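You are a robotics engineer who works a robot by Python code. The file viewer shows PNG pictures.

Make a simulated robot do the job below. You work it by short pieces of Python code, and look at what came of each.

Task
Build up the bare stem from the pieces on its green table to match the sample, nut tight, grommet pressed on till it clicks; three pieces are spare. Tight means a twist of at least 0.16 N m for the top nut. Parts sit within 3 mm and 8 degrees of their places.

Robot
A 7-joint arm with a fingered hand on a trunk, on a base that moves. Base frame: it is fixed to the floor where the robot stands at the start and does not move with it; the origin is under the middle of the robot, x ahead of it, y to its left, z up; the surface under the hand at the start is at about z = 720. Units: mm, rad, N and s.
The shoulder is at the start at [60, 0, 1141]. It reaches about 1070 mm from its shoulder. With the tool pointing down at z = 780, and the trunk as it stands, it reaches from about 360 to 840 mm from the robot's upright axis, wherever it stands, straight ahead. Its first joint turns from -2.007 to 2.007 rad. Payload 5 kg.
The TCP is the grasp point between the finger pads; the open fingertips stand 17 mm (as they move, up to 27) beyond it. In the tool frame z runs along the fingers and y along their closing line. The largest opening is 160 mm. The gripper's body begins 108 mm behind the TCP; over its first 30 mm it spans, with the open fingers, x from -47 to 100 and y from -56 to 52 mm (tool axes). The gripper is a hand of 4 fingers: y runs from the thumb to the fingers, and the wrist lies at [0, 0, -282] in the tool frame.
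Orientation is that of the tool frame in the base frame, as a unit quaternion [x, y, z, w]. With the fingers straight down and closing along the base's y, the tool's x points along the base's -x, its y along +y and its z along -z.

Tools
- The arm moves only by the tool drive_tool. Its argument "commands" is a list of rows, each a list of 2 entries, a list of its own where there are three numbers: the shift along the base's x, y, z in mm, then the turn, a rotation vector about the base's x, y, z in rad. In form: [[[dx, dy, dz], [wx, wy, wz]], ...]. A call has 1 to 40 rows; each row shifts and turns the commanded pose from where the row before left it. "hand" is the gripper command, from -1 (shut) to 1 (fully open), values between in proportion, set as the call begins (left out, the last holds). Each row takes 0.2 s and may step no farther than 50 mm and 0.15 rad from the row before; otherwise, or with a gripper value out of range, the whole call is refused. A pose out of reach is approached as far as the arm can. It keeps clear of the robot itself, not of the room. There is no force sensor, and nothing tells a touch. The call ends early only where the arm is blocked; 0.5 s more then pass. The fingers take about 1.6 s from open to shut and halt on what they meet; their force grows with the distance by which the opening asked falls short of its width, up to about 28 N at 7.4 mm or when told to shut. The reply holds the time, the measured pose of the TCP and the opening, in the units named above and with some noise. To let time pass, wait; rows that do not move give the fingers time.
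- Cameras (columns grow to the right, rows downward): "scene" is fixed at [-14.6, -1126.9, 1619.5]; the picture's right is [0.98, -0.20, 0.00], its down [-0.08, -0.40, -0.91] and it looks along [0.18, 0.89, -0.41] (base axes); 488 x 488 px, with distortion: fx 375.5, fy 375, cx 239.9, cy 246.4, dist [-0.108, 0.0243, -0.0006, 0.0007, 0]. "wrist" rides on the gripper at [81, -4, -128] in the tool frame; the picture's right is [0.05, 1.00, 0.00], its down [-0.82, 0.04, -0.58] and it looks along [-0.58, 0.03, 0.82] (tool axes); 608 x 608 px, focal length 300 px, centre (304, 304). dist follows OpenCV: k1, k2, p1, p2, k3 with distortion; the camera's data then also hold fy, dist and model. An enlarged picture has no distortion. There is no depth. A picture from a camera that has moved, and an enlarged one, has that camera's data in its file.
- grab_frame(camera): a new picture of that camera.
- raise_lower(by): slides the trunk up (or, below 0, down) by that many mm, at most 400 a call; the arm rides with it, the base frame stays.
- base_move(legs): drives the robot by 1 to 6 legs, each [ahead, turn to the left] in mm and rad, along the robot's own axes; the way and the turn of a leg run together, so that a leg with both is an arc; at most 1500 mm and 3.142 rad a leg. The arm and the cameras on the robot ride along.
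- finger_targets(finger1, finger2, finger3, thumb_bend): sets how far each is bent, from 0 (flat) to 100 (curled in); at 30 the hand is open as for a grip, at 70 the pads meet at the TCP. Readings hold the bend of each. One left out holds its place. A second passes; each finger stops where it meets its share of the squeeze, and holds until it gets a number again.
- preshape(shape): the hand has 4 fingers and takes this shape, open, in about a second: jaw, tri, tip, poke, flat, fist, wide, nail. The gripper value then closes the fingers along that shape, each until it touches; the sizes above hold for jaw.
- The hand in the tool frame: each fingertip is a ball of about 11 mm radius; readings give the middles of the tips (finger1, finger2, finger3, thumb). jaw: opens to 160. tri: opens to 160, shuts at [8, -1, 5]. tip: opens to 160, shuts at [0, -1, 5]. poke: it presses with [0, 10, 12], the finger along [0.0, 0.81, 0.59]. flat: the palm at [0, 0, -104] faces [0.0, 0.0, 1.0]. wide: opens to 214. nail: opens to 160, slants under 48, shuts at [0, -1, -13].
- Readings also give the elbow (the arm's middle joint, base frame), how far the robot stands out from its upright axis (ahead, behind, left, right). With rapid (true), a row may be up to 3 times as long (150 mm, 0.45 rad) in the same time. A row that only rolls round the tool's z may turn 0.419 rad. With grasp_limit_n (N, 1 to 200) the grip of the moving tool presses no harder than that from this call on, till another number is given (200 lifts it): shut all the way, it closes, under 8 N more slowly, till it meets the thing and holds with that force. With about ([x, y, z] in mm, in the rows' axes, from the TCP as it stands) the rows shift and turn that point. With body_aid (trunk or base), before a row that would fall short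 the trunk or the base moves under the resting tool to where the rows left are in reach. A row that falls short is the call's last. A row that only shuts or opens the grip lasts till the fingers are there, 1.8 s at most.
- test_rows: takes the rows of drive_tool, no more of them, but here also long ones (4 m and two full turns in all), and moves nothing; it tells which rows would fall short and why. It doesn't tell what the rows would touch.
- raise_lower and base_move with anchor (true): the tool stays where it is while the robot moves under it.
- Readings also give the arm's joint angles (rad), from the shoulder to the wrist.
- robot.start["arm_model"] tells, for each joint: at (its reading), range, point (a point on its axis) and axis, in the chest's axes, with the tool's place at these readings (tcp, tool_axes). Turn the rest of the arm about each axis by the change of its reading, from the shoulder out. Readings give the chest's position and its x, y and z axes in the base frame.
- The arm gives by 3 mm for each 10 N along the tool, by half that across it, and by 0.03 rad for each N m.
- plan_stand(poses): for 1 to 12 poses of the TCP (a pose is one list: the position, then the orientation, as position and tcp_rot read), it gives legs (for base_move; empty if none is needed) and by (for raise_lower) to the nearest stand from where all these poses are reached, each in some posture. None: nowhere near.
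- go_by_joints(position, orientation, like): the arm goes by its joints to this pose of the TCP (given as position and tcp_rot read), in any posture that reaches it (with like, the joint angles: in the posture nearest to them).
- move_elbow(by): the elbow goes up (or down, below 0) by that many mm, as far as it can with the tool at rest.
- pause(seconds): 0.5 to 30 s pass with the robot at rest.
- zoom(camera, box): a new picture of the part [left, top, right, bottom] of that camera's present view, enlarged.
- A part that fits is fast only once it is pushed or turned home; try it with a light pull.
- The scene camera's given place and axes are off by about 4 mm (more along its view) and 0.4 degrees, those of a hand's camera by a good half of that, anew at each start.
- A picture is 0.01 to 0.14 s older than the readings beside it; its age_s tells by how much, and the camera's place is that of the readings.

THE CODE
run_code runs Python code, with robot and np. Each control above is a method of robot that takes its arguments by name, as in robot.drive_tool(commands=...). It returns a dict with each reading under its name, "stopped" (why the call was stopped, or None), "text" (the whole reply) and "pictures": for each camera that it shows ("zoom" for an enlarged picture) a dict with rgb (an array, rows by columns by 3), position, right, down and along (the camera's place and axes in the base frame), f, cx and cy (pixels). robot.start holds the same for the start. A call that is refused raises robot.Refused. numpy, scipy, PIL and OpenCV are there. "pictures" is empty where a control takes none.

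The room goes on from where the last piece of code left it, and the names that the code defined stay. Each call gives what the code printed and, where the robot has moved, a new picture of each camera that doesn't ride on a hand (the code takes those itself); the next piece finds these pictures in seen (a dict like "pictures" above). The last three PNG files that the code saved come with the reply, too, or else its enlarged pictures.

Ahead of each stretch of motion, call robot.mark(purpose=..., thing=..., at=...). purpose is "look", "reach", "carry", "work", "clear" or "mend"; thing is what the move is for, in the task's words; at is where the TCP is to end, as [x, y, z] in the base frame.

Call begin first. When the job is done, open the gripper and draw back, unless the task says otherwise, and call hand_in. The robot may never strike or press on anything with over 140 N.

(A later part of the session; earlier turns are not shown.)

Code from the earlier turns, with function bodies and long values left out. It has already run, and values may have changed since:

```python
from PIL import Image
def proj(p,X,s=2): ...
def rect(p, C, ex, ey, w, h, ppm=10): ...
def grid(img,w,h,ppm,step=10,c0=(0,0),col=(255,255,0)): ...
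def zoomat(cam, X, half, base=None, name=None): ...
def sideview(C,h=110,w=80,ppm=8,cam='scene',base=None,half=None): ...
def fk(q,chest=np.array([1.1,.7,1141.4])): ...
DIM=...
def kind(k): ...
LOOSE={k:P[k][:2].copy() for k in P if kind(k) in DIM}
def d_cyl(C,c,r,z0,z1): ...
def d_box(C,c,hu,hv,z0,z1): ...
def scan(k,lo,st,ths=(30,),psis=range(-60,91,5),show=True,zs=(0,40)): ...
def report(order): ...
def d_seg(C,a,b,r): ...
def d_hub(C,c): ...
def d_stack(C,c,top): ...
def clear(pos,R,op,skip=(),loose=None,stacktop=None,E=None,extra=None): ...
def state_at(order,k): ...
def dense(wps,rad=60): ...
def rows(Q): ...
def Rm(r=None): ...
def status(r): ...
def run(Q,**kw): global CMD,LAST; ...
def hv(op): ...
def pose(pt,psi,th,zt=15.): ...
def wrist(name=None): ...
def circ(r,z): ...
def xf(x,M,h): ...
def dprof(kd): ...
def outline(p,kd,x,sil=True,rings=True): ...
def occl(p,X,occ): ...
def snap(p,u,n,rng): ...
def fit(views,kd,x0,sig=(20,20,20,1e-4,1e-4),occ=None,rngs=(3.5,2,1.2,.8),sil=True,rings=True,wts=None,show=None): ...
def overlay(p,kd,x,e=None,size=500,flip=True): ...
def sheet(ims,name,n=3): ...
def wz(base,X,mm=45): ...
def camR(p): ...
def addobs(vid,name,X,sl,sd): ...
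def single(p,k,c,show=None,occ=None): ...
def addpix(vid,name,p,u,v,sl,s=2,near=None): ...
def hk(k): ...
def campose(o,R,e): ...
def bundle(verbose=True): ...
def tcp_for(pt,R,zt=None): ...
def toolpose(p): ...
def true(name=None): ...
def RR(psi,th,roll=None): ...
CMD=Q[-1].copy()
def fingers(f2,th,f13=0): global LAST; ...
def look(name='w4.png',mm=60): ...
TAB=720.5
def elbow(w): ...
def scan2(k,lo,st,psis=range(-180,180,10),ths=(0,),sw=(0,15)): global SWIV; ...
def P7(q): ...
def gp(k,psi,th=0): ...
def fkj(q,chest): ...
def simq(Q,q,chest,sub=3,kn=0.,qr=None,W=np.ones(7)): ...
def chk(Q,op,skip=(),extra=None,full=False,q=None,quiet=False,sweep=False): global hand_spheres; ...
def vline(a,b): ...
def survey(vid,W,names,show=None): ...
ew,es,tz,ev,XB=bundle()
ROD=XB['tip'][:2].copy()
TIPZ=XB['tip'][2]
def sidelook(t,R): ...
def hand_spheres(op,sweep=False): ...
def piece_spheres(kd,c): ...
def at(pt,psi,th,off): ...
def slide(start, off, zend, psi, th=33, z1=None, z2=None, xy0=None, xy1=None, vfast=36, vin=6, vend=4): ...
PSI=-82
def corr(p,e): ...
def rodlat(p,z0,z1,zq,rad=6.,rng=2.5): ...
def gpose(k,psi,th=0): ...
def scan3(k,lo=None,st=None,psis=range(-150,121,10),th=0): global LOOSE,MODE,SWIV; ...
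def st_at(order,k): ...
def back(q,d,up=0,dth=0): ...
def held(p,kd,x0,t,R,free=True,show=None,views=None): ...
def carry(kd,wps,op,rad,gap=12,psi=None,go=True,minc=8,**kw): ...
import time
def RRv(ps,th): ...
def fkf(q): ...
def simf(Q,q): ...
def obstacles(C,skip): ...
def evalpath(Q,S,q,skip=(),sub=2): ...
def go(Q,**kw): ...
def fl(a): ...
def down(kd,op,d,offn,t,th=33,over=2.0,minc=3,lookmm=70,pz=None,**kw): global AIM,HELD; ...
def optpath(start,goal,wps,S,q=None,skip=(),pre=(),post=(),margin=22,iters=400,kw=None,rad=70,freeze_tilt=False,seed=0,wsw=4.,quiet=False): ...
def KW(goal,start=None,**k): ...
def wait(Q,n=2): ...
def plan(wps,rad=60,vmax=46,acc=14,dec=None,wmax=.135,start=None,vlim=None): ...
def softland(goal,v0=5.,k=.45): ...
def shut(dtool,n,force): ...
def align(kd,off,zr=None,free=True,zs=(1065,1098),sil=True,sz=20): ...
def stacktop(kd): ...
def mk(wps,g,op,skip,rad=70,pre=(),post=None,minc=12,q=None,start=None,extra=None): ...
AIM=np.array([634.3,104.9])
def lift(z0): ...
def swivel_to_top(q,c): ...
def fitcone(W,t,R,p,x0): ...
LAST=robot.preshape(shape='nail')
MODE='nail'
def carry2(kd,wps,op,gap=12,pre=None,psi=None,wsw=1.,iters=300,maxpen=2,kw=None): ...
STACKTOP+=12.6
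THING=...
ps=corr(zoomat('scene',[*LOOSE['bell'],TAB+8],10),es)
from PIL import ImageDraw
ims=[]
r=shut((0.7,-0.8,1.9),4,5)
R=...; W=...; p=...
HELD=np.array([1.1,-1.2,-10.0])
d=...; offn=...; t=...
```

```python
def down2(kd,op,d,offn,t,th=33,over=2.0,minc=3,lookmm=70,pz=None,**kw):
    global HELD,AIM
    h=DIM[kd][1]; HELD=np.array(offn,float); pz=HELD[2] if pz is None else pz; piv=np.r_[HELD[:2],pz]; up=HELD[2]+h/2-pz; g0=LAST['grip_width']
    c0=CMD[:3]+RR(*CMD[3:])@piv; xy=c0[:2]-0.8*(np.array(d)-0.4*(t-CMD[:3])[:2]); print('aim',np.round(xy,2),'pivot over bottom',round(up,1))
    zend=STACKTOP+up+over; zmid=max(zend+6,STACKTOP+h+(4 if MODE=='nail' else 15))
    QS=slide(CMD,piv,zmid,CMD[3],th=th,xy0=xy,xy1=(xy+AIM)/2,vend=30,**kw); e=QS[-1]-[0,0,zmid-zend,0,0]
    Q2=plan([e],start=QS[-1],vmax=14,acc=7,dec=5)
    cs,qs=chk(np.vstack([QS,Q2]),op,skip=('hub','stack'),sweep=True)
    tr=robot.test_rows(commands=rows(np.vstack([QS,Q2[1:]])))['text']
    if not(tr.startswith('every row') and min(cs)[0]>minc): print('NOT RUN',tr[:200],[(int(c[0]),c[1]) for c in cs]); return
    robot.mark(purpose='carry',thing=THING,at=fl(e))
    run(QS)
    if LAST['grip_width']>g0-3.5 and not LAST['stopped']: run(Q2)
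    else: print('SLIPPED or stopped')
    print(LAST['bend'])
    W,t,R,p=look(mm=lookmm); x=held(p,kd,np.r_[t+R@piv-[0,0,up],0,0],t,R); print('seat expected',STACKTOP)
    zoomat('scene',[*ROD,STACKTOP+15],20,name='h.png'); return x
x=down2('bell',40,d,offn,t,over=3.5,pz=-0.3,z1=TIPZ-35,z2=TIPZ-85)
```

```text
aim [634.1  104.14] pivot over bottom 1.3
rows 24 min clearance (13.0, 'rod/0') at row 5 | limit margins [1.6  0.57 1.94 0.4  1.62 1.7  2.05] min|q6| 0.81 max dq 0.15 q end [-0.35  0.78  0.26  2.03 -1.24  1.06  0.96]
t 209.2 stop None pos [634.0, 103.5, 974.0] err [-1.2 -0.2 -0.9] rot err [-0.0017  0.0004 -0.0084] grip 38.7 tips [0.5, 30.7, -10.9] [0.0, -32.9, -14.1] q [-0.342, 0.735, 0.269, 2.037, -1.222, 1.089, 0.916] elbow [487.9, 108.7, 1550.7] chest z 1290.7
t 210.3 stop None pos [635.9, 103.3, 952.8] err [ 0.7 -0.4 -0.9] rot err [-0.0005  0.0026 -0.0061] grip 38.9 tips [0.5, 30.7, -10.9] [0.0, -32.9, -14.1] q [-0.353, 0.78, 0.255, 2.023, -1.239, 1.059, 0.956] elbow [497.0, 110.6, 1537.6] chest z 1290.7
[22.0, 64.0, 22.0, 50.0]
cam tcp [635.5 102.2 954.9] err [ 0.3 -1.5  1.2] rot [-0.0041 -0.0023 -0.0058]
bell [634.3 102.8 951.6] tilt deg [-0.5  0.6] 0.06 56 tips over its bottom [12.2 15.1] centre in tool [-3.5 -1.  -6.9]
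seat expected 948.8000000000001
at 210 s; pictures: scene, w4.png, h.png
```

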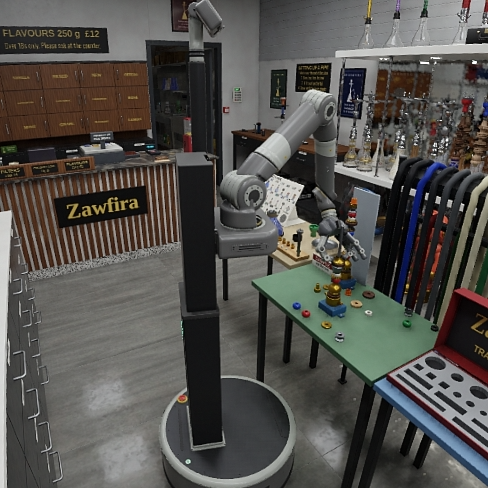

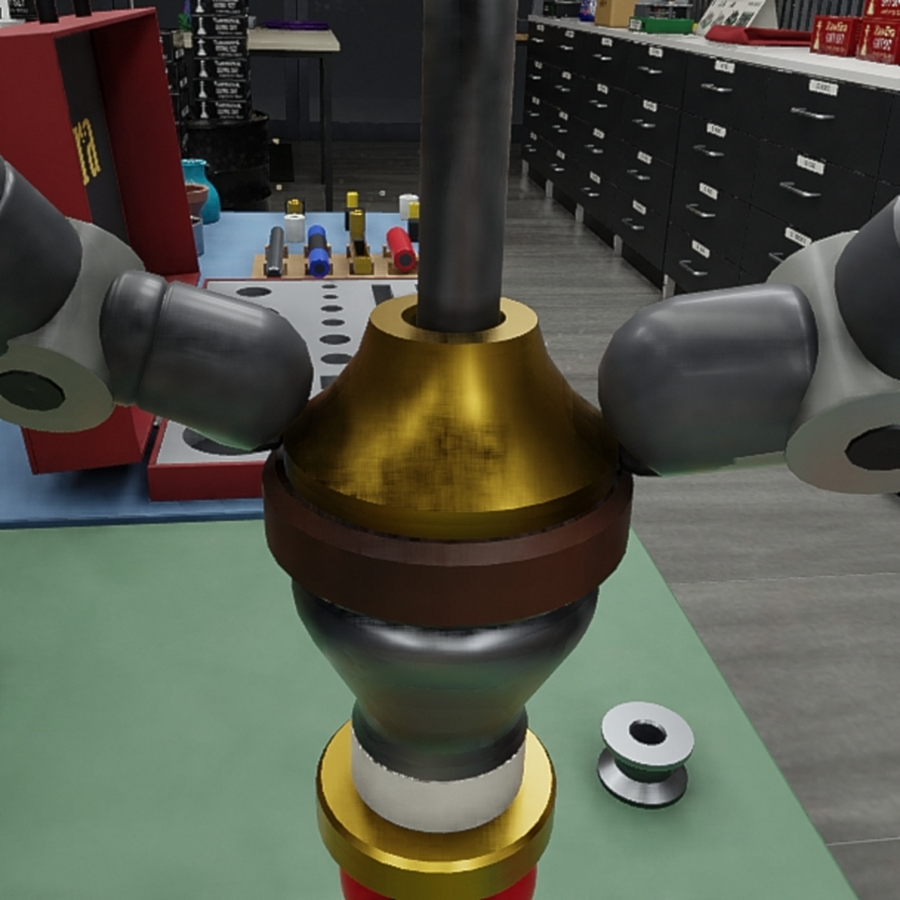

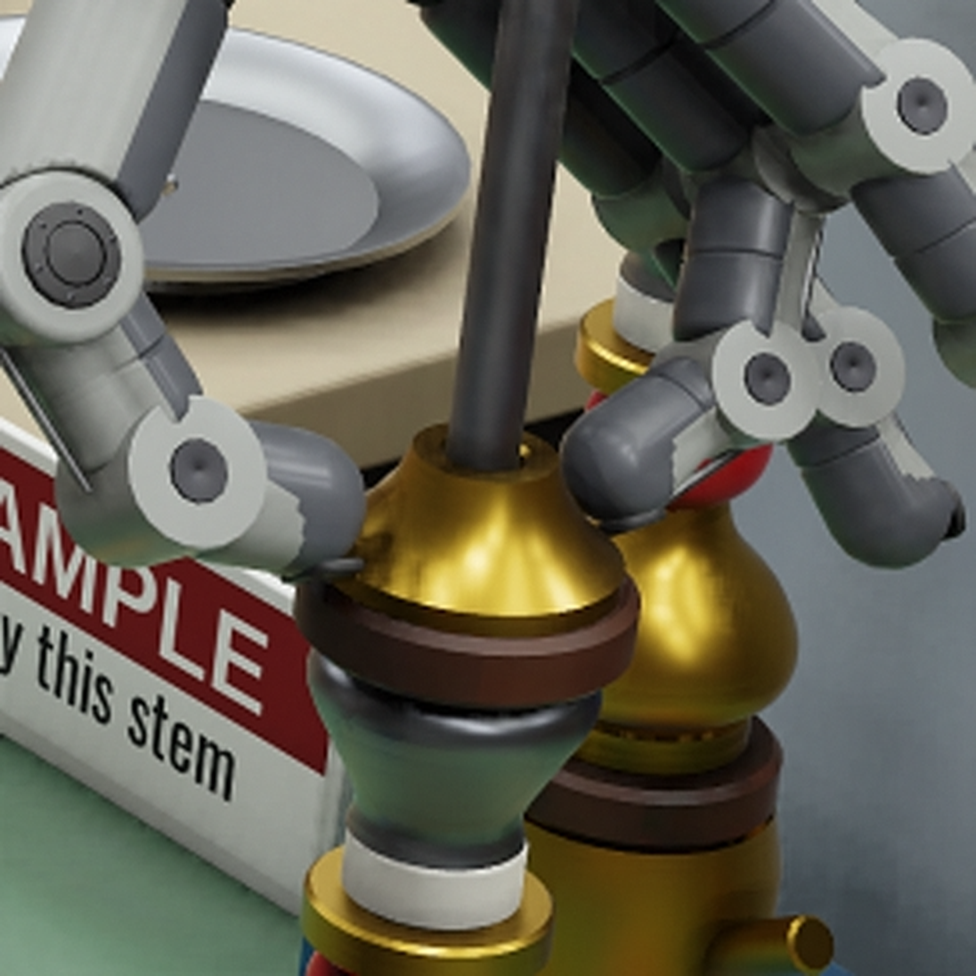

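```python
robot.mark(purpose='clear',thing=THING,at=fl(CMD))
LAST=robot.preshape(shape='tip'); MODE='tip'; status(LAST); STACKTOP+=22
stacktop('bell')
scan3('blue')
g=gpose('blue',-40)
S=hand_spheres(70)
Q,c,pen=optpath(CMD,g,[[600,190,960,-70,15],[510,160,860,-45,0]],S,skip=('blue',),pre=[back(CMD,50,10)],post=[g+[0,0,60,0,0]],kw=KW(g),iters=400)
```

```text
t 211.3 stop None pos [634.7, 102.3, 952.9] err [-0.5 -1.4 -0.8] rot err [-0.0022  0.0015 -0.0043] grip 157.9 tips [0.2, 85.3, 7.3] [-0.6, -89.9, 4.6] q [-0.353, 0.782, 0.255, 2.023, -1.239, 1.058, 0.956] elbow [497.0, 110.6, 1537.6] chest z 1290.7
stack top by scene 972.9 expected 970.8 0.15 50
blue -60:4lug/5 -50:18lug/5 -40:24red1/ -30:16red1/ -20:9red1/ -10:2red1/ 50:8red1/ 60:15red1/ 70:23red1/ 80:28block 90:28block 100:32block 110:39block 120:39red1/
cost 12.6 pen 0.0 rows 19 its 399 wps [[584, 155, 908, -29, 34], [512, 148, 831, -30, 3]]
 clr 6stac 6stac 8stac 17stac 23stac 28stac 29stac 31stac 34stac 40stac 53stac 66stac 56stac 54stac 51red1 35red1 27red1 25red1 25red1 25red1
 margins [1.38 1.08 2.24 0.15 0.4  1.77 1.41] q end [-0.1   1.22  0.32  2.25 -2.46  0.49  1.6 ]
at 211 s; pictures: scene, 504_zoom.png
```

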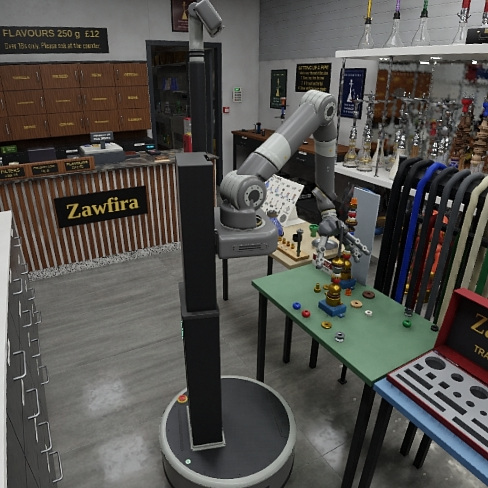

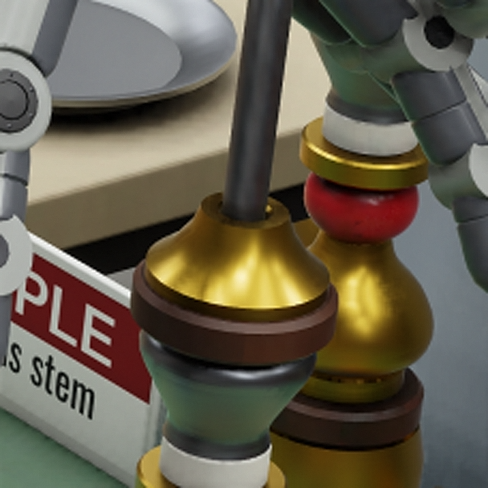

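```python
for op,n in ((160,4),(120,6),(90,8)):
    D,V,names,qs=evalpath(Q[:n+1],hand_spheres(op),LAST['joint angles'],()); print(op,' '.join('%d%s'%(V[:,i].min(),names[V[:,i].argmin()][:4]) for i in range(0,len(D),2)))
D,V,names,qs=evalpath(Q,S,LAST['joint angles'],('blue',)); print(np.round(qs[::4],2)); print(np.round(Q[::2]))
H=np.array([-0.2,-1.7,6.1]); top=at([*AIM,TIPZ+12.5+12],PSI,0,H)
S2=np.vstack([hand_spheres(31,True),piece_spheres('blue',H)])
Q2,c,pen=optpath(g,top,[[530,170,900,-45,0],[600,170,1140,-70,0]],S2,q=qs[-1],skip=('blue',),pre=[g+[0,0,45,0,0]],post=[top+[0,0,14,0,0]],kw=dict(vmax=42,acc=9,dec=7),freeze_tilt=True,wsw=1.)
D,V,names,qs2=evalpath(Q2,S2,qs[-1],('blue',)); print(np.round(qs2[::4],2))
```

```text
160 14rod 19rod 33rod 52rod 61stac
120 14rod 19rod 32stac 38stac 43stac 47stac 47stac
90 14rod 16stac 18stac 25stac 31stac 35stac 36stac 37stac 39stac
[[-0.35  0.78  0.25  2.03 -1.24  1.06  0.96]
 [-0.38  0.78  0.27  2.   -1.22  1.09  0.95]
 [-0.45  0.78  0.28  2.05 -1.3   1.05  0.97]
 [-0.52  0.77  0.25  2.17 -1.49  0.94  1.05]
 [-0.58  0.77  0.21  2.3  -1.77  0.82  1.21]
 [-0.52  0.79  0.2   2.4  -2.1   0.68  1.39]
 [-0.34  0.85  0.23  2.4  -2.2   0.45  1.44]
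 [-0.16  0.99  0.3   2.36 -2.3   0.38  1.54]
 [-0.1   1.15  0.33  2.29 -2.41  0.47  1.59]
 [-0.1   1.21  0.32  2.25 -2.45  0.49  1.6 ]]
[[635. 104. 954. -82.  33.]
 [632. 123. 958. -82.  33.]
 [621. 148. 952. -72.  33.]
 [608. 154. 938. -58.  34.]
 [593. 154. 920. -43.  33.]
 [565. 153. 888. -31.  25.]
 [530. 150. 850. -30.  11.]
 [497. 147. 807. -37.   1.]
 [491. 146. 762. -40.   0.]
 [491. 146. 742. -40.   0.]]
cost 17.1 pen 0.0 rows 20 its 399 wps [[526, 220, 893, -88, 0], [588, 159, 1115, -85, 0]]
 clr 23red1 25red1 26red1 34red1 43hub 44hub 50hub 54stac 50stac 44stac 35stac 28stac 37rod 29rod 34rod 31rod 18rod 13rod 17rod 14rod 11rod
 margins [1.17 0.69 1.36 0.23 0.4  1.78 1.34] q end [ 0.78  0.4   1.18  2.12 -0.76  1.08  0.24]
[[-0.1   1.22  0.32  2.25 -2.46  0.49  1.6 ]
 [-0.1   1.17  0.33  2.28 -2.43  0.48  1.59]
 [-0.12  1.04  0.35  2.33 -2.25  0.42  1.62]
 [-0.16  0.94  0.38  2.33 -1.94  0.37  1.66]
 [-0.15  0.84  0.45  2.32 -1.56  0.38  1.57]
 [ 0.03  0.7   0.65  2.32 -1.2   0.53  1.32]
 [ 0.29  0.56  0.88  2.31 -0.98  0.7   0.97]
 [ 0.54  0.43  1.08  2.26 -0.8   0.88  0.63]
 [ 0.72  0.38  1.19  2.18 -0.73  1.02  0.37]
 [ 0.79  0.38  1.2   2.12 -0.74  1.09  0.24]
 [ 0.78  0.4   1.18  2.12 -0.76  1.08  0.24]]
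at 211 s; pictures: none, as the robot has not moved
```

```python
THING='blue bead'; robot.mark(purpose='reach',thing=THING,at=fl(g))
go(Q,hand=hv(52))
W,t,R,p=look(mm=55); x=held(p,'blue',np.r_[LOOSE['blue'],TAB,0,0],t,R,free=False)
```

```text
t 215.5 stop None pos [491.2, 145.0, 738.3] err [ 0.6 -0.8 -0.1] rot err [-0.0031  0.0032 -0.0023] grip 53.3 tips [0.0, 37.0, 6.3] [-0.1, -39.2, 3.6] q [-0.089, 1.218, 0.33, 2.241, -2.433, 0.49, 1.567] elbow [590.7, 43.8, 1390.4] chest z 1290.8
cam tcp [491.7 145.8 739. ] err [1.1 0.  0.6] rot [-0.002   0.0037 -0.002 ]
blue [488.3 146.  721. ] tilt deg [-0. -0.] 0.09 170 tips over its bottom [11.6 14.6] centre in tool [ 2.7 -2.1  5.5]
at 216 s; pictures: scene, w4.png
```

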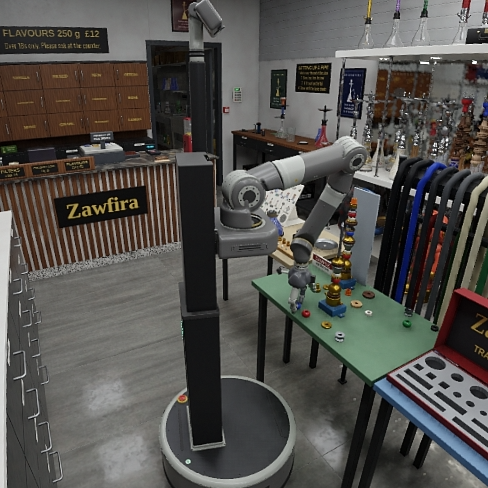

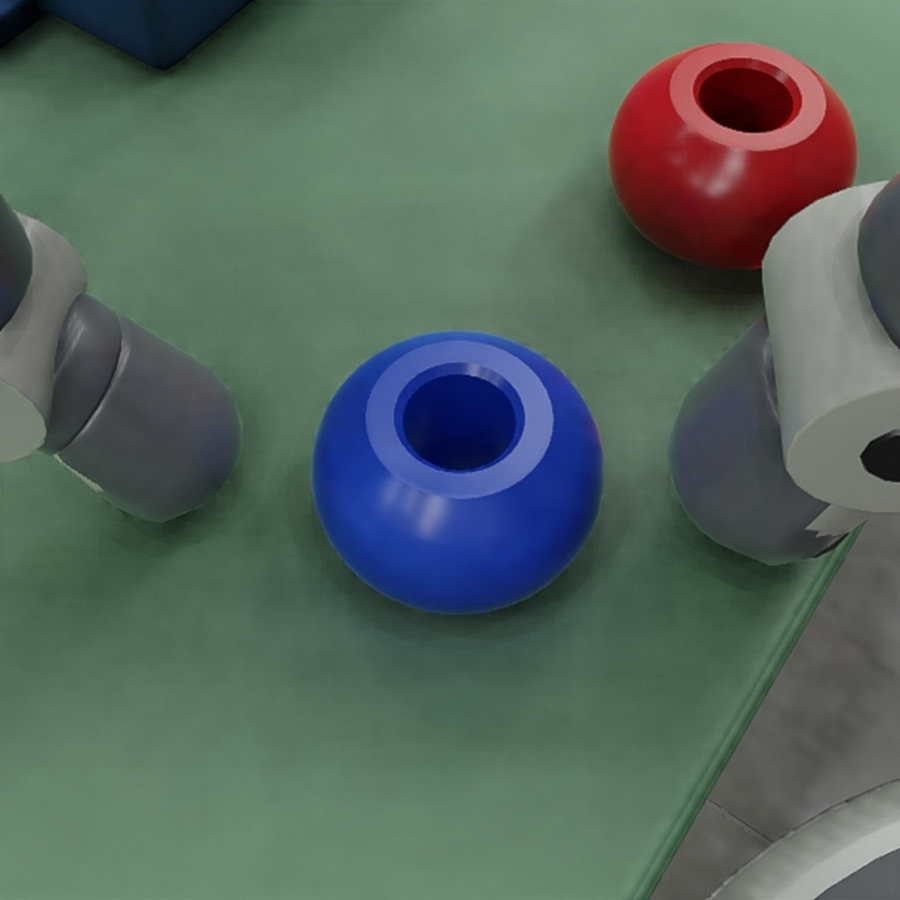

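```python
r=shut((2.5,-0.7,0.2),4,8)
W,t,R,p=look(mm=55); x=held(p,'blue',np.r_[x[:3],0,0],t,R,free=False)
if 27<r['grip_width']<35:
    robot.mark(purpose='carry',thing=THING,at=fl(top))
    run(np.array([CMD+[0,0,z,0,0] for z in (0,2,6,12)]))
    W,t,R,p=look('w4.png',mm=55); x=held(p,'blue',np.r_[x[:2],TAB+12,0,0],t,R)
```

```text
t 216.8 stop None pos [488.9, 147.0, 739.6] err [0.7 0.1 1.4] rot err [-0.0024  0.0051 -0.0023] grip 32.9 tips [-0.1, 27.2, 6.7] [-0.3, -28.4, 3.9] q [-0.093, 1.222, 0.333, 2.244, -2.435, 0.499, 1.569] elbow [593.6, 49.6, 1389.6] chest z 1290.8
[2.0, 62.0, 1.0, 62.0]
cam tcp [489.5 146.5 739.8] err [ 1.3 -0.3  1.6] rot [-0.0028  0.0014 -0.0003]
blue [489.  145.2 722.3] tilt deg [-0. -0.] 0.11 144 tips over its bottom [10.7 13.7] centre in tool [-0.5 -1.3  5. ]
t 217.9 stop None pos [489.6, 145.8, 750.7] err [ 1.4 -1.1  0.5] rot err [-0.0012  0.0026 -0.0023] grip 31.1 tips [0.9, 26.2, 5.6] [-0.2, -27.2, 4.5] q [-0.087, 1.192, 0.34, 2.267, -2.421, 0.494, 1.564] elbow [589.6, 44.9, 1400.2] chest z 1290.8
cam tcp [488.7 145.2 750.8] err [ 0.5 -1.7  0.6] rot [-0.0013  0.0019 -0.002 ]
blue [489.  143.6 732.4] tilt deg [ 0.2 -1.9] 0.08 139 tips over its bottom [12.8 14. ] centre in tool [-1.3 -1.   6. ]
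at 218 s; pictures: scene, w4.png
```

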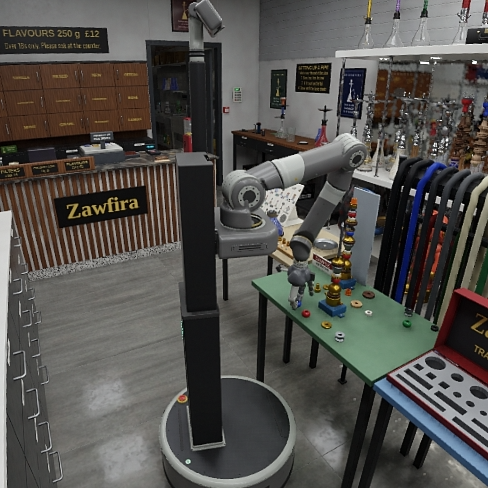

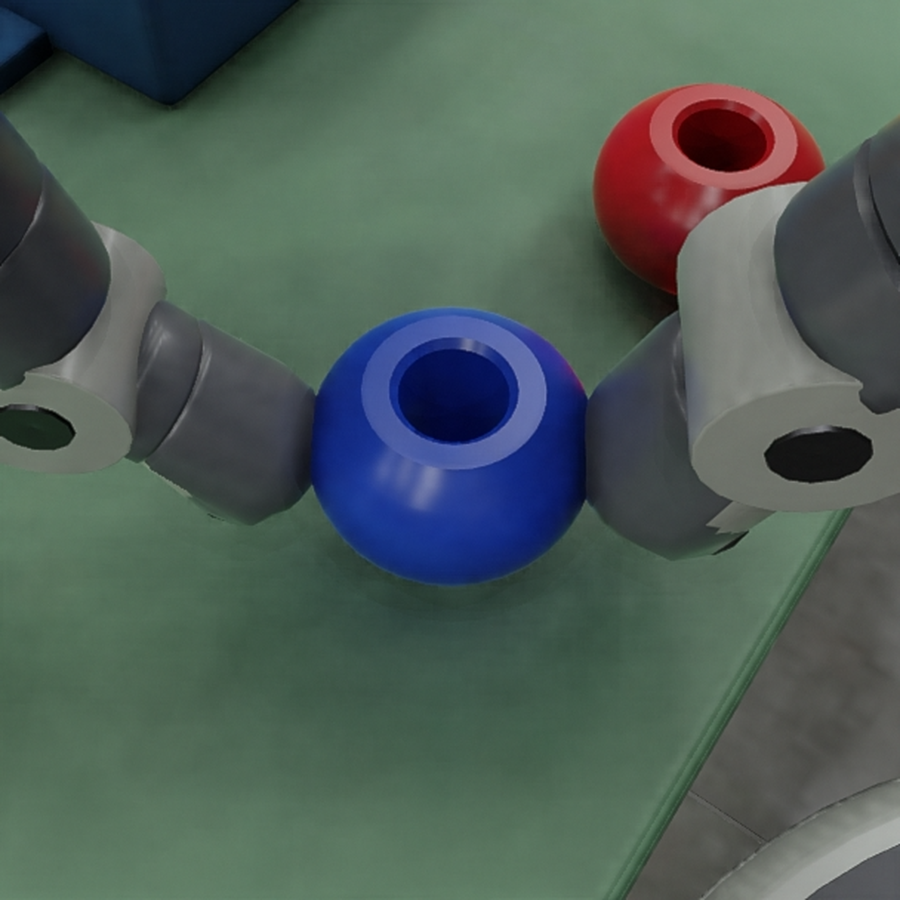

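```python
LOOSE.pop('blue'); time.sleep(1.0)
W,t,R,p=look('w4.png',mm=55); x=held(p,'blue',x,t,R); off=R.T@(x[:3]+[0,0,12.5]-t)
if abs(off[0]+1.3)<.4 and abs(off[2]-6)<.6:
    HELD=off.copy()
    if carry2('blue',[[526,220,893,-70,0],[588,159,1115,-85,0]],31,wsw=5.,iters=500):
        d,offn,t,x=align('blue',HELD,sz=.1,zr=(990,1055))
```

```text
cam tcp [488.7 145.2 750.8] err [ 0.5 -1.7  0.6] rot [-0.0013  0.0019 -0.002 ]
blue [489.  143.5 732.3] tilt deg [ 0.1 -2. ] 0.08 139 tips over its bottom [12.8 14.1] centre in tool [-1.3 -1.   6. ]
cost 21.8 pen 0.3 rows 19 its 499 wps [[537, 197, 909, -87, 0], [607, 158, 1124, -82, 0]]
 clr 28red1 28red1 31red1 43red1 45hub 48hub 46stac 40stac 32stac 25stac 21stac 30stac 28rod 44rod 34rod 18rod 13rod 17rod 14rod 11rod
 margins [1.2  0.67 1.41 0.21 0.43 1.79 1.41] q end [ 0.75  0.37  1.14  2.12 -0.72  1.06  0.22]
t 222.0 stop None pos [637.8, 106.1, 1149.5] err [ 2.6 -0.3 -1. ] rot err [ 0.0011  0.0043 -0.0024] grip 30.9 tips [0.9, 26.2, 5.6] [0.0, -28.1, 3.3] q [0.726, 0.374, 1.115, 2.112, -0.71, 1.065, 0.209] elbow [363.8, -78.2, 1641.6] chest z 1292.9
[27.0, 63.0, 27.0, 63.0]
cam tcp [ 636.5  106.5 1151.3] err [1.3 0.1 0.8] rot [-0.0006  0.0053 -0.0049]
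wrist fit [ 635.8  105.1 1132.8] tilt [-0.5 -0.8] 0.07 137 centre in tool [-1.3 -0.9  6. ]
rod lat wrist 2.04 0.05 -0.0 40 scene 0.13 0.08 -0.2 39 | scene fit [ 638.6  103.8 1131.2] 0.21 149
piece-rod lateral: wrist -2.51 scene 2.59 => offset [ 2.62 -0.27] plain [0.25 1.42] gap over tip 12.8
at 222 s; pictures: scene, w4.png, fit.png
```

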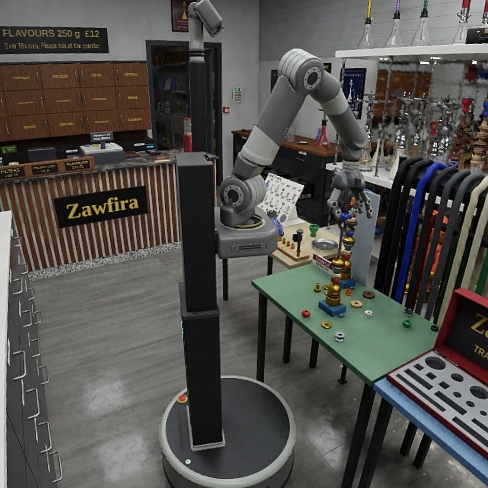

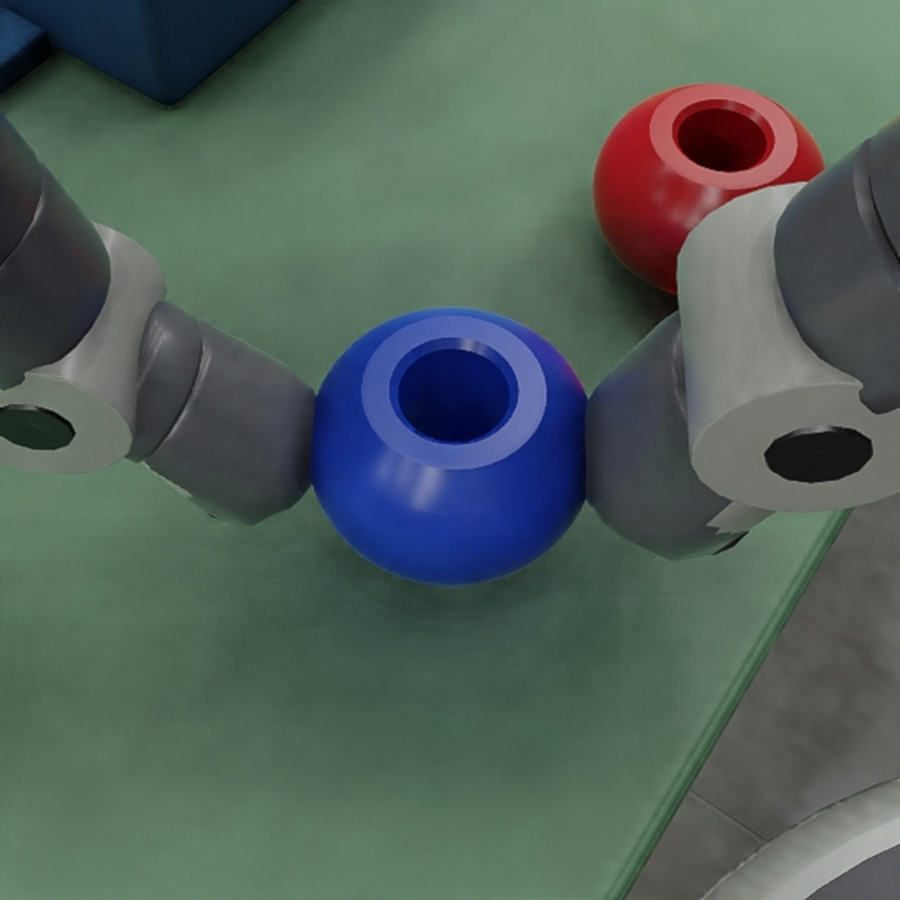

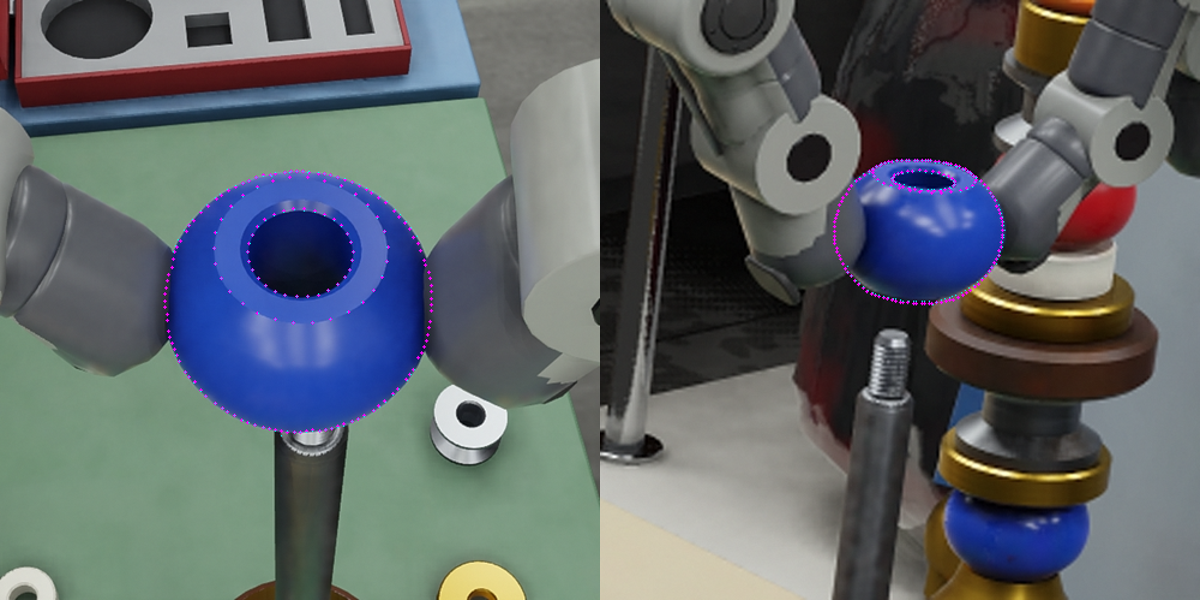

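```python
x=down2('blue',31,d*1.15,offn,t,over=1.5,pz=5.2)
```

```text
aim [632.49 105.26] pivot over bottom 13.3
rows 25 min clearance (7.2, 'rod/0') at row 5 | limit margins [1.22 0.68 1.45 0.4  1.42 1.51 2.06] min|q6| 0.93 max dq 0.14 q end [-0.1   0.77  0.58  2.04 -1.44  1.3   0.94]
t 226.3 stop None pos [634.0, 107.6, 1013.9] err [ 1.  -1.6 -0.6] rot err [ 0.004  -0.0031 -0.0013] grip 28.4 tips [0.2, 24.8, 6.0] [-0.6, -26.1, 4.6] q [-0.077, 0.717, 0.599, 2.056, -1.405, 1.316, 0.894] elbow [495.0, 43.2, 1562.4] chest z 1292.4
t 227.8 stop None pos [632.8, 108.8, 991.6] err [-0.2 -0.4  2.3] rot err [ 0.0032 -0.0057 -0.0051] grip 31.5 tips [-0.5, 25.4, 5.7] [-0.6, -26.1, 4.6] q [-0.096, 0.766, 0.572, 2.047, -1.433, 1.292, 0.942] elbow [510.3, 49.9, 1547.9] chest z 1291.4
[23.0, 63.0, 23.0, 63.0]
cam tcp [633.2 107.4 992.5] err [ 0.2 -1.8  3.2] rot [ 0.0019 -0.0079 -0.0024]
blue [632.9 105.4 973.9] tilt deg [-4.4 -2.2] 0.2 110 tips over its bottom [14.3 14.9] centre in tool [ 1.7 -0.7  6.2]
seat expected 970.8000000000001
at 228 s; pictures: scene, w4.png, h.png
```

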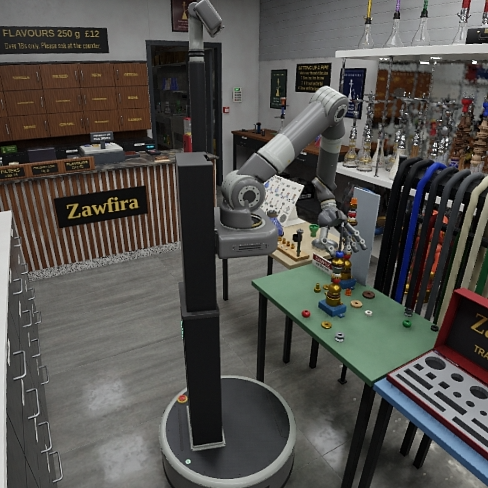

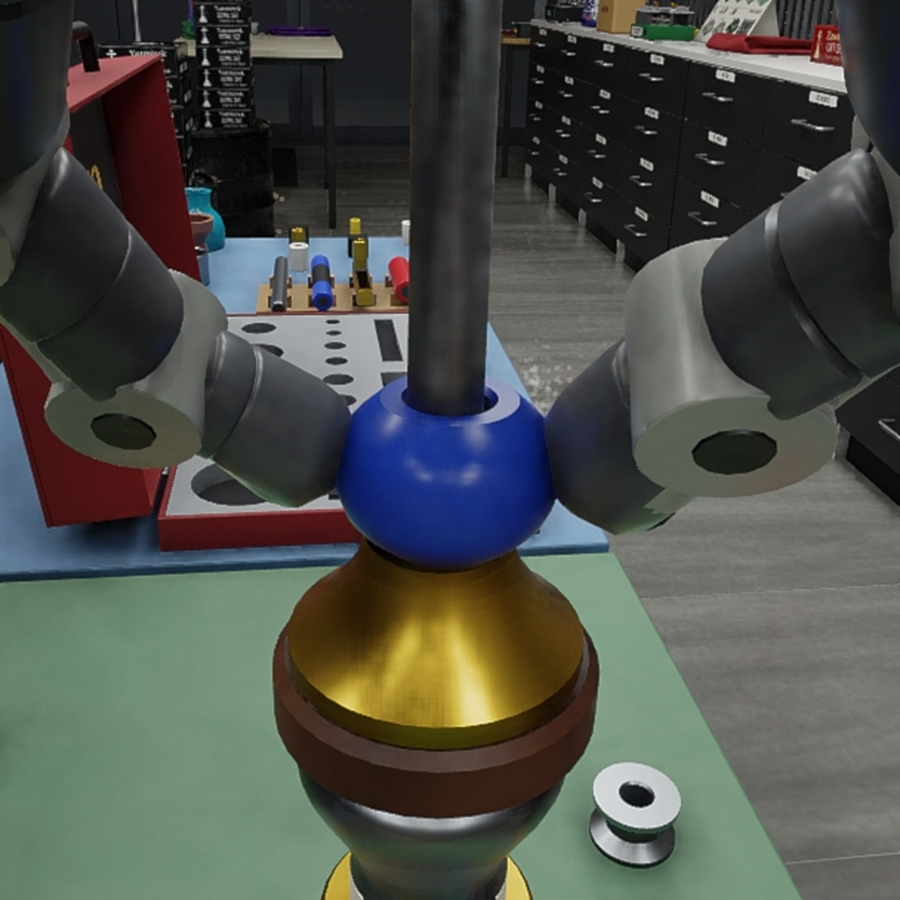

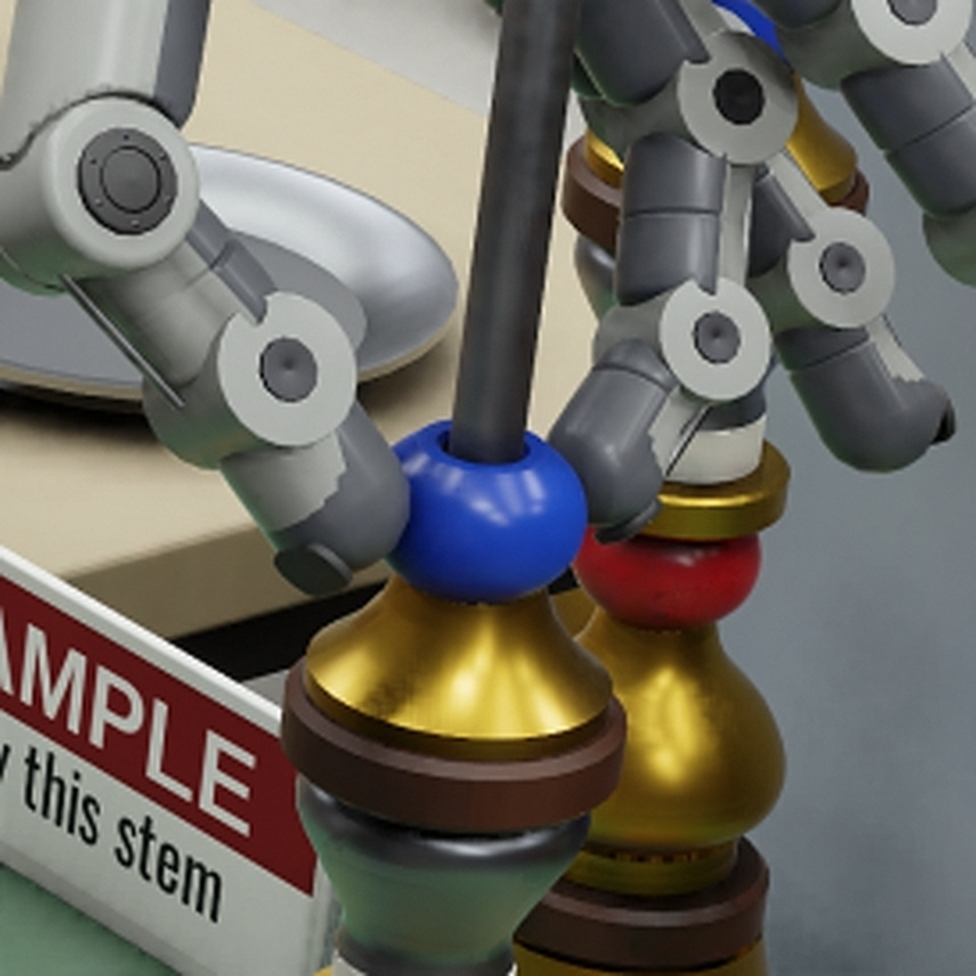

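```python
robot.mark(purpose='clear',thing=THING,at=fl(CMD))
LAST=robot.preshape(shape='nail'); MODE='nail'; status(LAST); STACKTOP+=25
stacktop('blue')
scan3('brassB',psis=range(-180,181,10)); scan3('brassC',psis=range(-180,181,10))
lo=dict(LOOSE); lo.pop('spool1'); scan3('brassC',lo=lo,psis=range(-180,181,10))
```

```text
t 228.7 stop None pos [632.8, 109.1, 988.9] err [-0.2 -0.1 -0.4] rot err [ 0.0044 -0.0026 -0.0001] grip 160.3 tips [0.0, 87.7, 7.2] [-0.4, -87.8, 6.0] q [-0.098, 0.773, 0.571, 2.046, -1.436, 1.286, 0.946] elbow [509.2, 48.3, 1548.1] chest z 1291.3
stack top by scene 997.2 expected 995.8 0.19 153
brassB 0:9sign/ 10:9samp/ 20:9samp/ 30:12gromm 40:7gromm 50:7gromm
brassC -100:13stack -90:2lug/4 70:4red1/ 80:22red1/ 90:28lug/1 100:20lug/1 110:10hub/1 120:3hub/1
brassC -180:23block -170:16red1/ -160:7red1/ -100:13stack -90:2lug/4 70:4red1/ 80:22red1/ 90:28lug/1 100:20lug/1 110:10hub/1 120:3hub/1 160:3block 170:12block 180:23block
at 229 s; pictures: scene, 535_zoom.png
```

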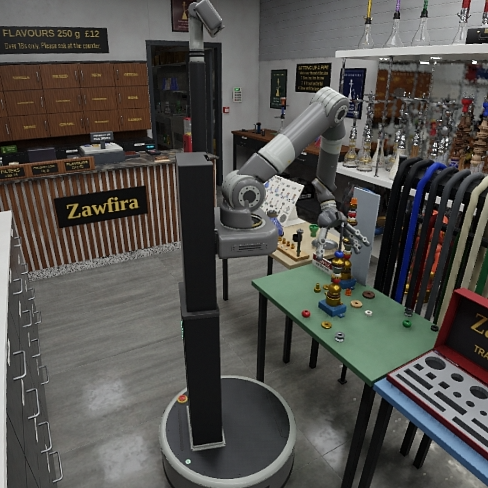

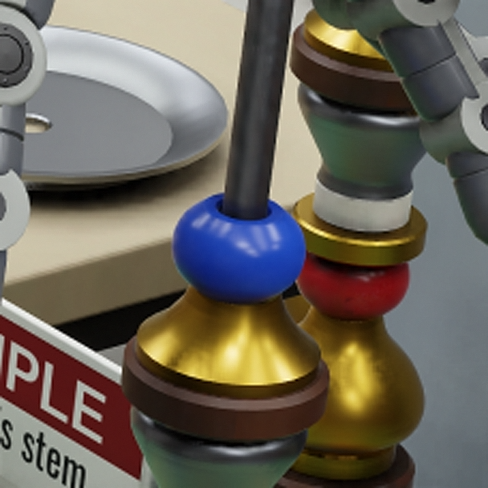

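```python
q0=np.array(LAST['joint angles']); qt,E=swivel_to_top(q0,CMD); print(np.round(qt,2),np.round(E))
g=gpose('brassB',22,2.5); print(g)
S=hand_spheres(52)
for q in (q0,qt):
    Q,c,pen=optpath(CMD,g,[[630,230,980,-40,20],[670,275,880,15,4]],S,q=q,skip=('brassB',),pre=[back(CMD,50,10)],post=[g+[-3,-1,60,0,0]],kw=KW(g),iters=400)
    D,V,names,qs=evalpath(Q,S,q,('brassB',)); print({n:int(v) for n,v in zip(names,V[:,-1]) if v<40})
```

```text
[-0.57  0.68  0.02  2.04 -1.    0.99  0.8 ] [ 449.  148. 1568.]
[687.64688566 279.82366496 723.1         22.           2.5       ]
cost 15.6 pen 0.1 rows 22 its 399 wps [[629, 200, 945, -35, 22], [642, 244, 885, -12, 11]]
 clr -2stac 0stac 7stac 22stac 29stac 32stac 32stac 32samp 23samp 22samp 25stac 23stac 20stac 20stac 27stac 39stac 39samp 26samp 19samp 17samp 16samp 16samp 15samp
 margins [1.79 1.09 1.93 0.38 1.11 1.54 2.06] q end [-0.08  1.4   0.58  1.58 -1.53  0.67 -0.65]
{'rod': 16, 'samp': 15, 'sblock': 39, 'nut': 39, 'grommet': 20}
cost 14.9 pen 0.1 rows 22 its 399 wps [[621, 200, 943, -41, 16], [644, 240, 883, -16, 10]]
 clr -2stac 0stac 7stac 23stac 31stac 35stac 36samp 35samp 25samp 22samp 26samp 25stac 20stac 20stac 27stac 39stac 37samp 26samp 19samp 17samp 16samp 16samp 15samp
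 margins [1.34 0.96 2.13 0.4  1.6  1.84 2.2 ] q end [-0.21  1.33  0.41  1.58 -1.26  0.51 -0.7 ]
{'rod': 37, 'samp': 15, 'sblock': 39, 'nut': 39, 'grommet': 20}
at 229 s; pictures: none, as the robot has not moved
```

```python
THING='brass washer'; robot.mark(purpose='reach',thing=THING,at=fl(g))
LAST=robot.move_elbow(by=30); status(LAST)
D,V,names,qs=evalpath(Q,S,LAST['joint angles'],('brassB',)); print(' '.join('%d%s'%(V[:,i].min(),names[V[:,i].argmin()][:4]) for i in range(0,len(D),2)))
if V[:,8:].min()>12:
    go(Q,hand=hv(48))
    W,t,R,p=look(mm=55); show=[]; x=held(p,'brass',np.r_[LOOSE['brassB'],TAB,0,0],t,R,free=False,show=show)
    Image.fromarray(show[0]).resize((700,700)).save('fit.png')
```

```text
t 229.6 stop None pos [631.9, 109.3, 988.7] err [-1.1  0.1 -0.6] rot err [ 0.0042  0.0001 -0.0009] grip 159.6 tips [0.2, 90.2, 5.8] [-0.2, -93.9, 4.4] q [-0.267, 0.716, 0.372, 2.046, -1.274, 1.157, 0.913] elbow [487.4, 87.6, 1558.7] chest z 1291.3
-2stac 0stac 7stac 23stac 31stac 35stac 36samp 35samp 25samp 22samp 26samp 25stac 20stac 20stac 27stac 39stac 37samp 26samp 19samp 17samp 16samp 16samp 15samp
t 234.3 stop None pos [686.6, 278.8, 721.8] err [-1.  -1.  -1.3] rot err [-0.0048  0.0019  0.0005] grip 48.1 tips [0.0, 34.0, -11.0] [0.1, -36.6, -13.6] q [-0.133, 1.379, 0.515, 1.574, -1.426, 0.611, -0.667] elbow [599.2, 71.0, 1331.2] chest z 1292.0
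cam tcp [686.5 278.7 722.6] err [-1.2 -1.1 -0.5] rot [-0.0037  0.0026 -0.0019]
brass [687.5 278.  720.6] tilt deg [-0.  0.] 0.05 58 tips over its bottom [12.9 15.7] centre in tool [-0.8 -1.  -2.2]
at 234 s; pictures: scene, w4.png, fit.png
```

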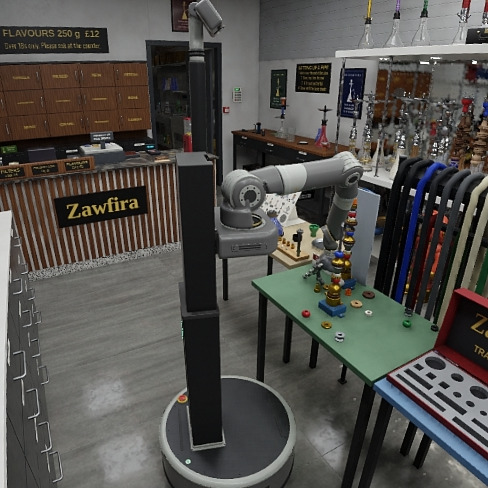

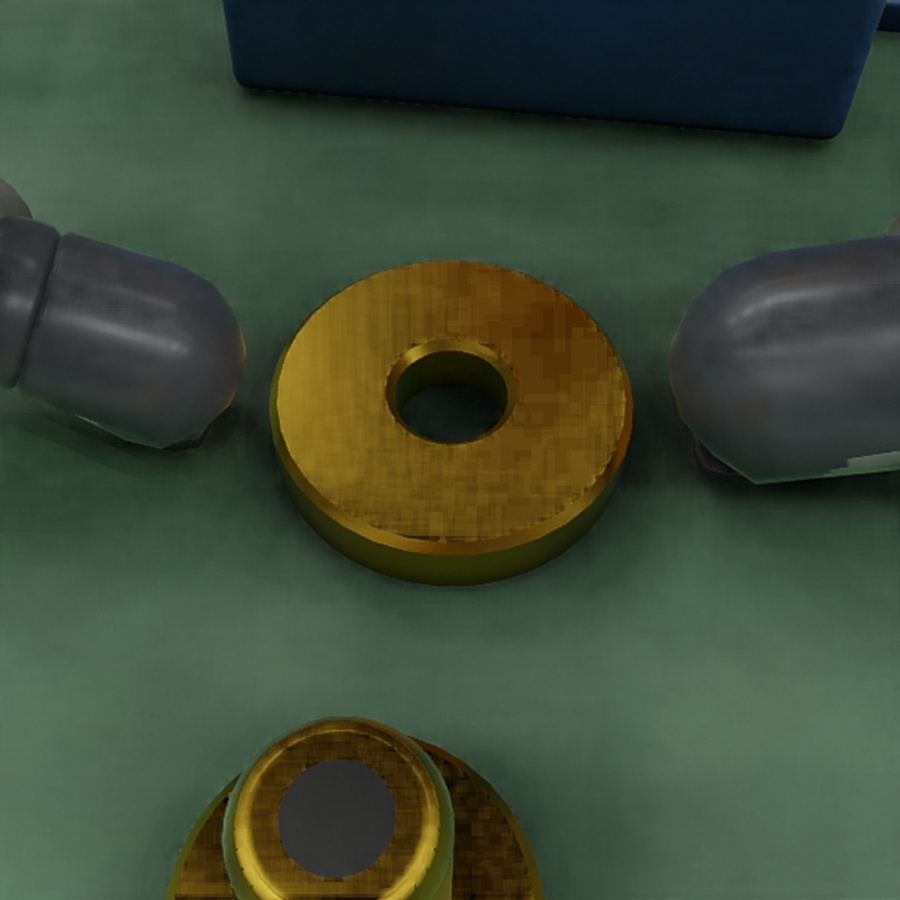

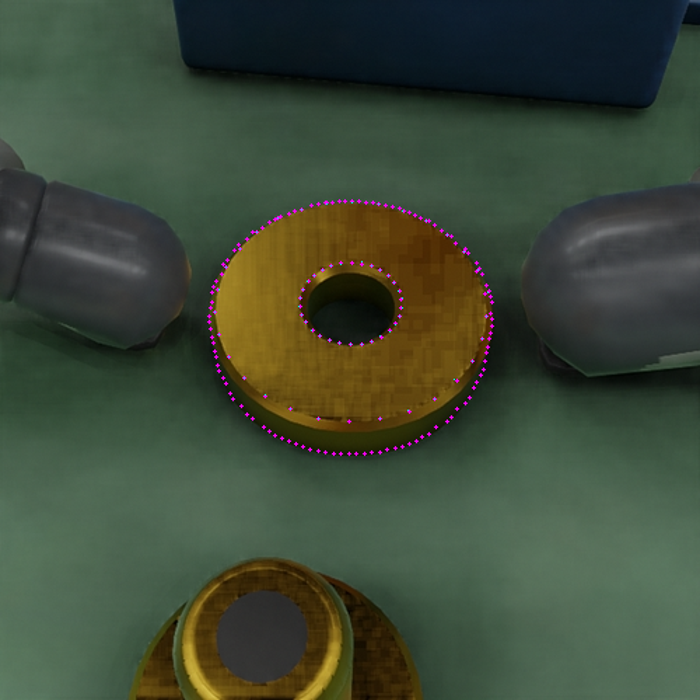

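```python
r=shut((-0.8,0.6,0),5,5)
if 30<r['grip_width']<37:
    robot.mark(purpose='carry',thing=THING,at=fl(at([*AIM,TIPZ+16],PSI,0,np.array([0,-2.5,0.]))))
    run(np.array([CMD+[0,0,z,0,0] for z in (0,1.5,4,9,14)]))
W,t,R,p=look(mm=55); x=held(p,'brass',np.r_[t+R@np.array([0,-2.3,0])-[0,0,4.25],0,0],t,R)
pn=wz(W,[*LOOSE['nut'],TAB+20],35); Image.fromarray(pn['rgb'][::-1,::-1]).save('h.png')
```

```text
t 235.8 stop None pos [687.1, 281.5, 723.4] err [-1.1  0.8  0.3] rot err [ 0.0027  0.0055 -0.0016] grip 31.9 tips [0.3, 25.7, -11.9] [-0.2, -30.9, -13.7] q [-0.127, 1.379, 0.52, 1.573, -1.421, 0.611, -0.675] elbow [603.2, 66.6, 1334.0] chest z 1292.1
[9.0, 68.0, 12.0, 51.0]
t 236.9 stop None pos [687.5, 279.8, 736.4] err [-0.7 -0.9 -0.7] rot err [-0.0009  0.0027  0.0006] grip 31.2 tips [1.1, 26.1, -10.7] [-0.6, -30.8, -14.2] q [-0.126, 1.349, 0.522, 1.6, -1.415, 0.616, -0.672] elbow [596.9, 70.8, 1345.8] chest z 1292.0
cam tcp [688.2 279.7 734.9] err [-0.  -1.  -2.2] rot [-0.001  -0.0016 -0.0013]
brass [684.7 275.8 735.2] tilt deg [-1.6 -0.5] 0.1 47 tips over its bottom [10.3 14. ] centre in tool [ 4.4 -2.3 -4.7]
at 237 s; pictures: scene, w4.png, h.png
```

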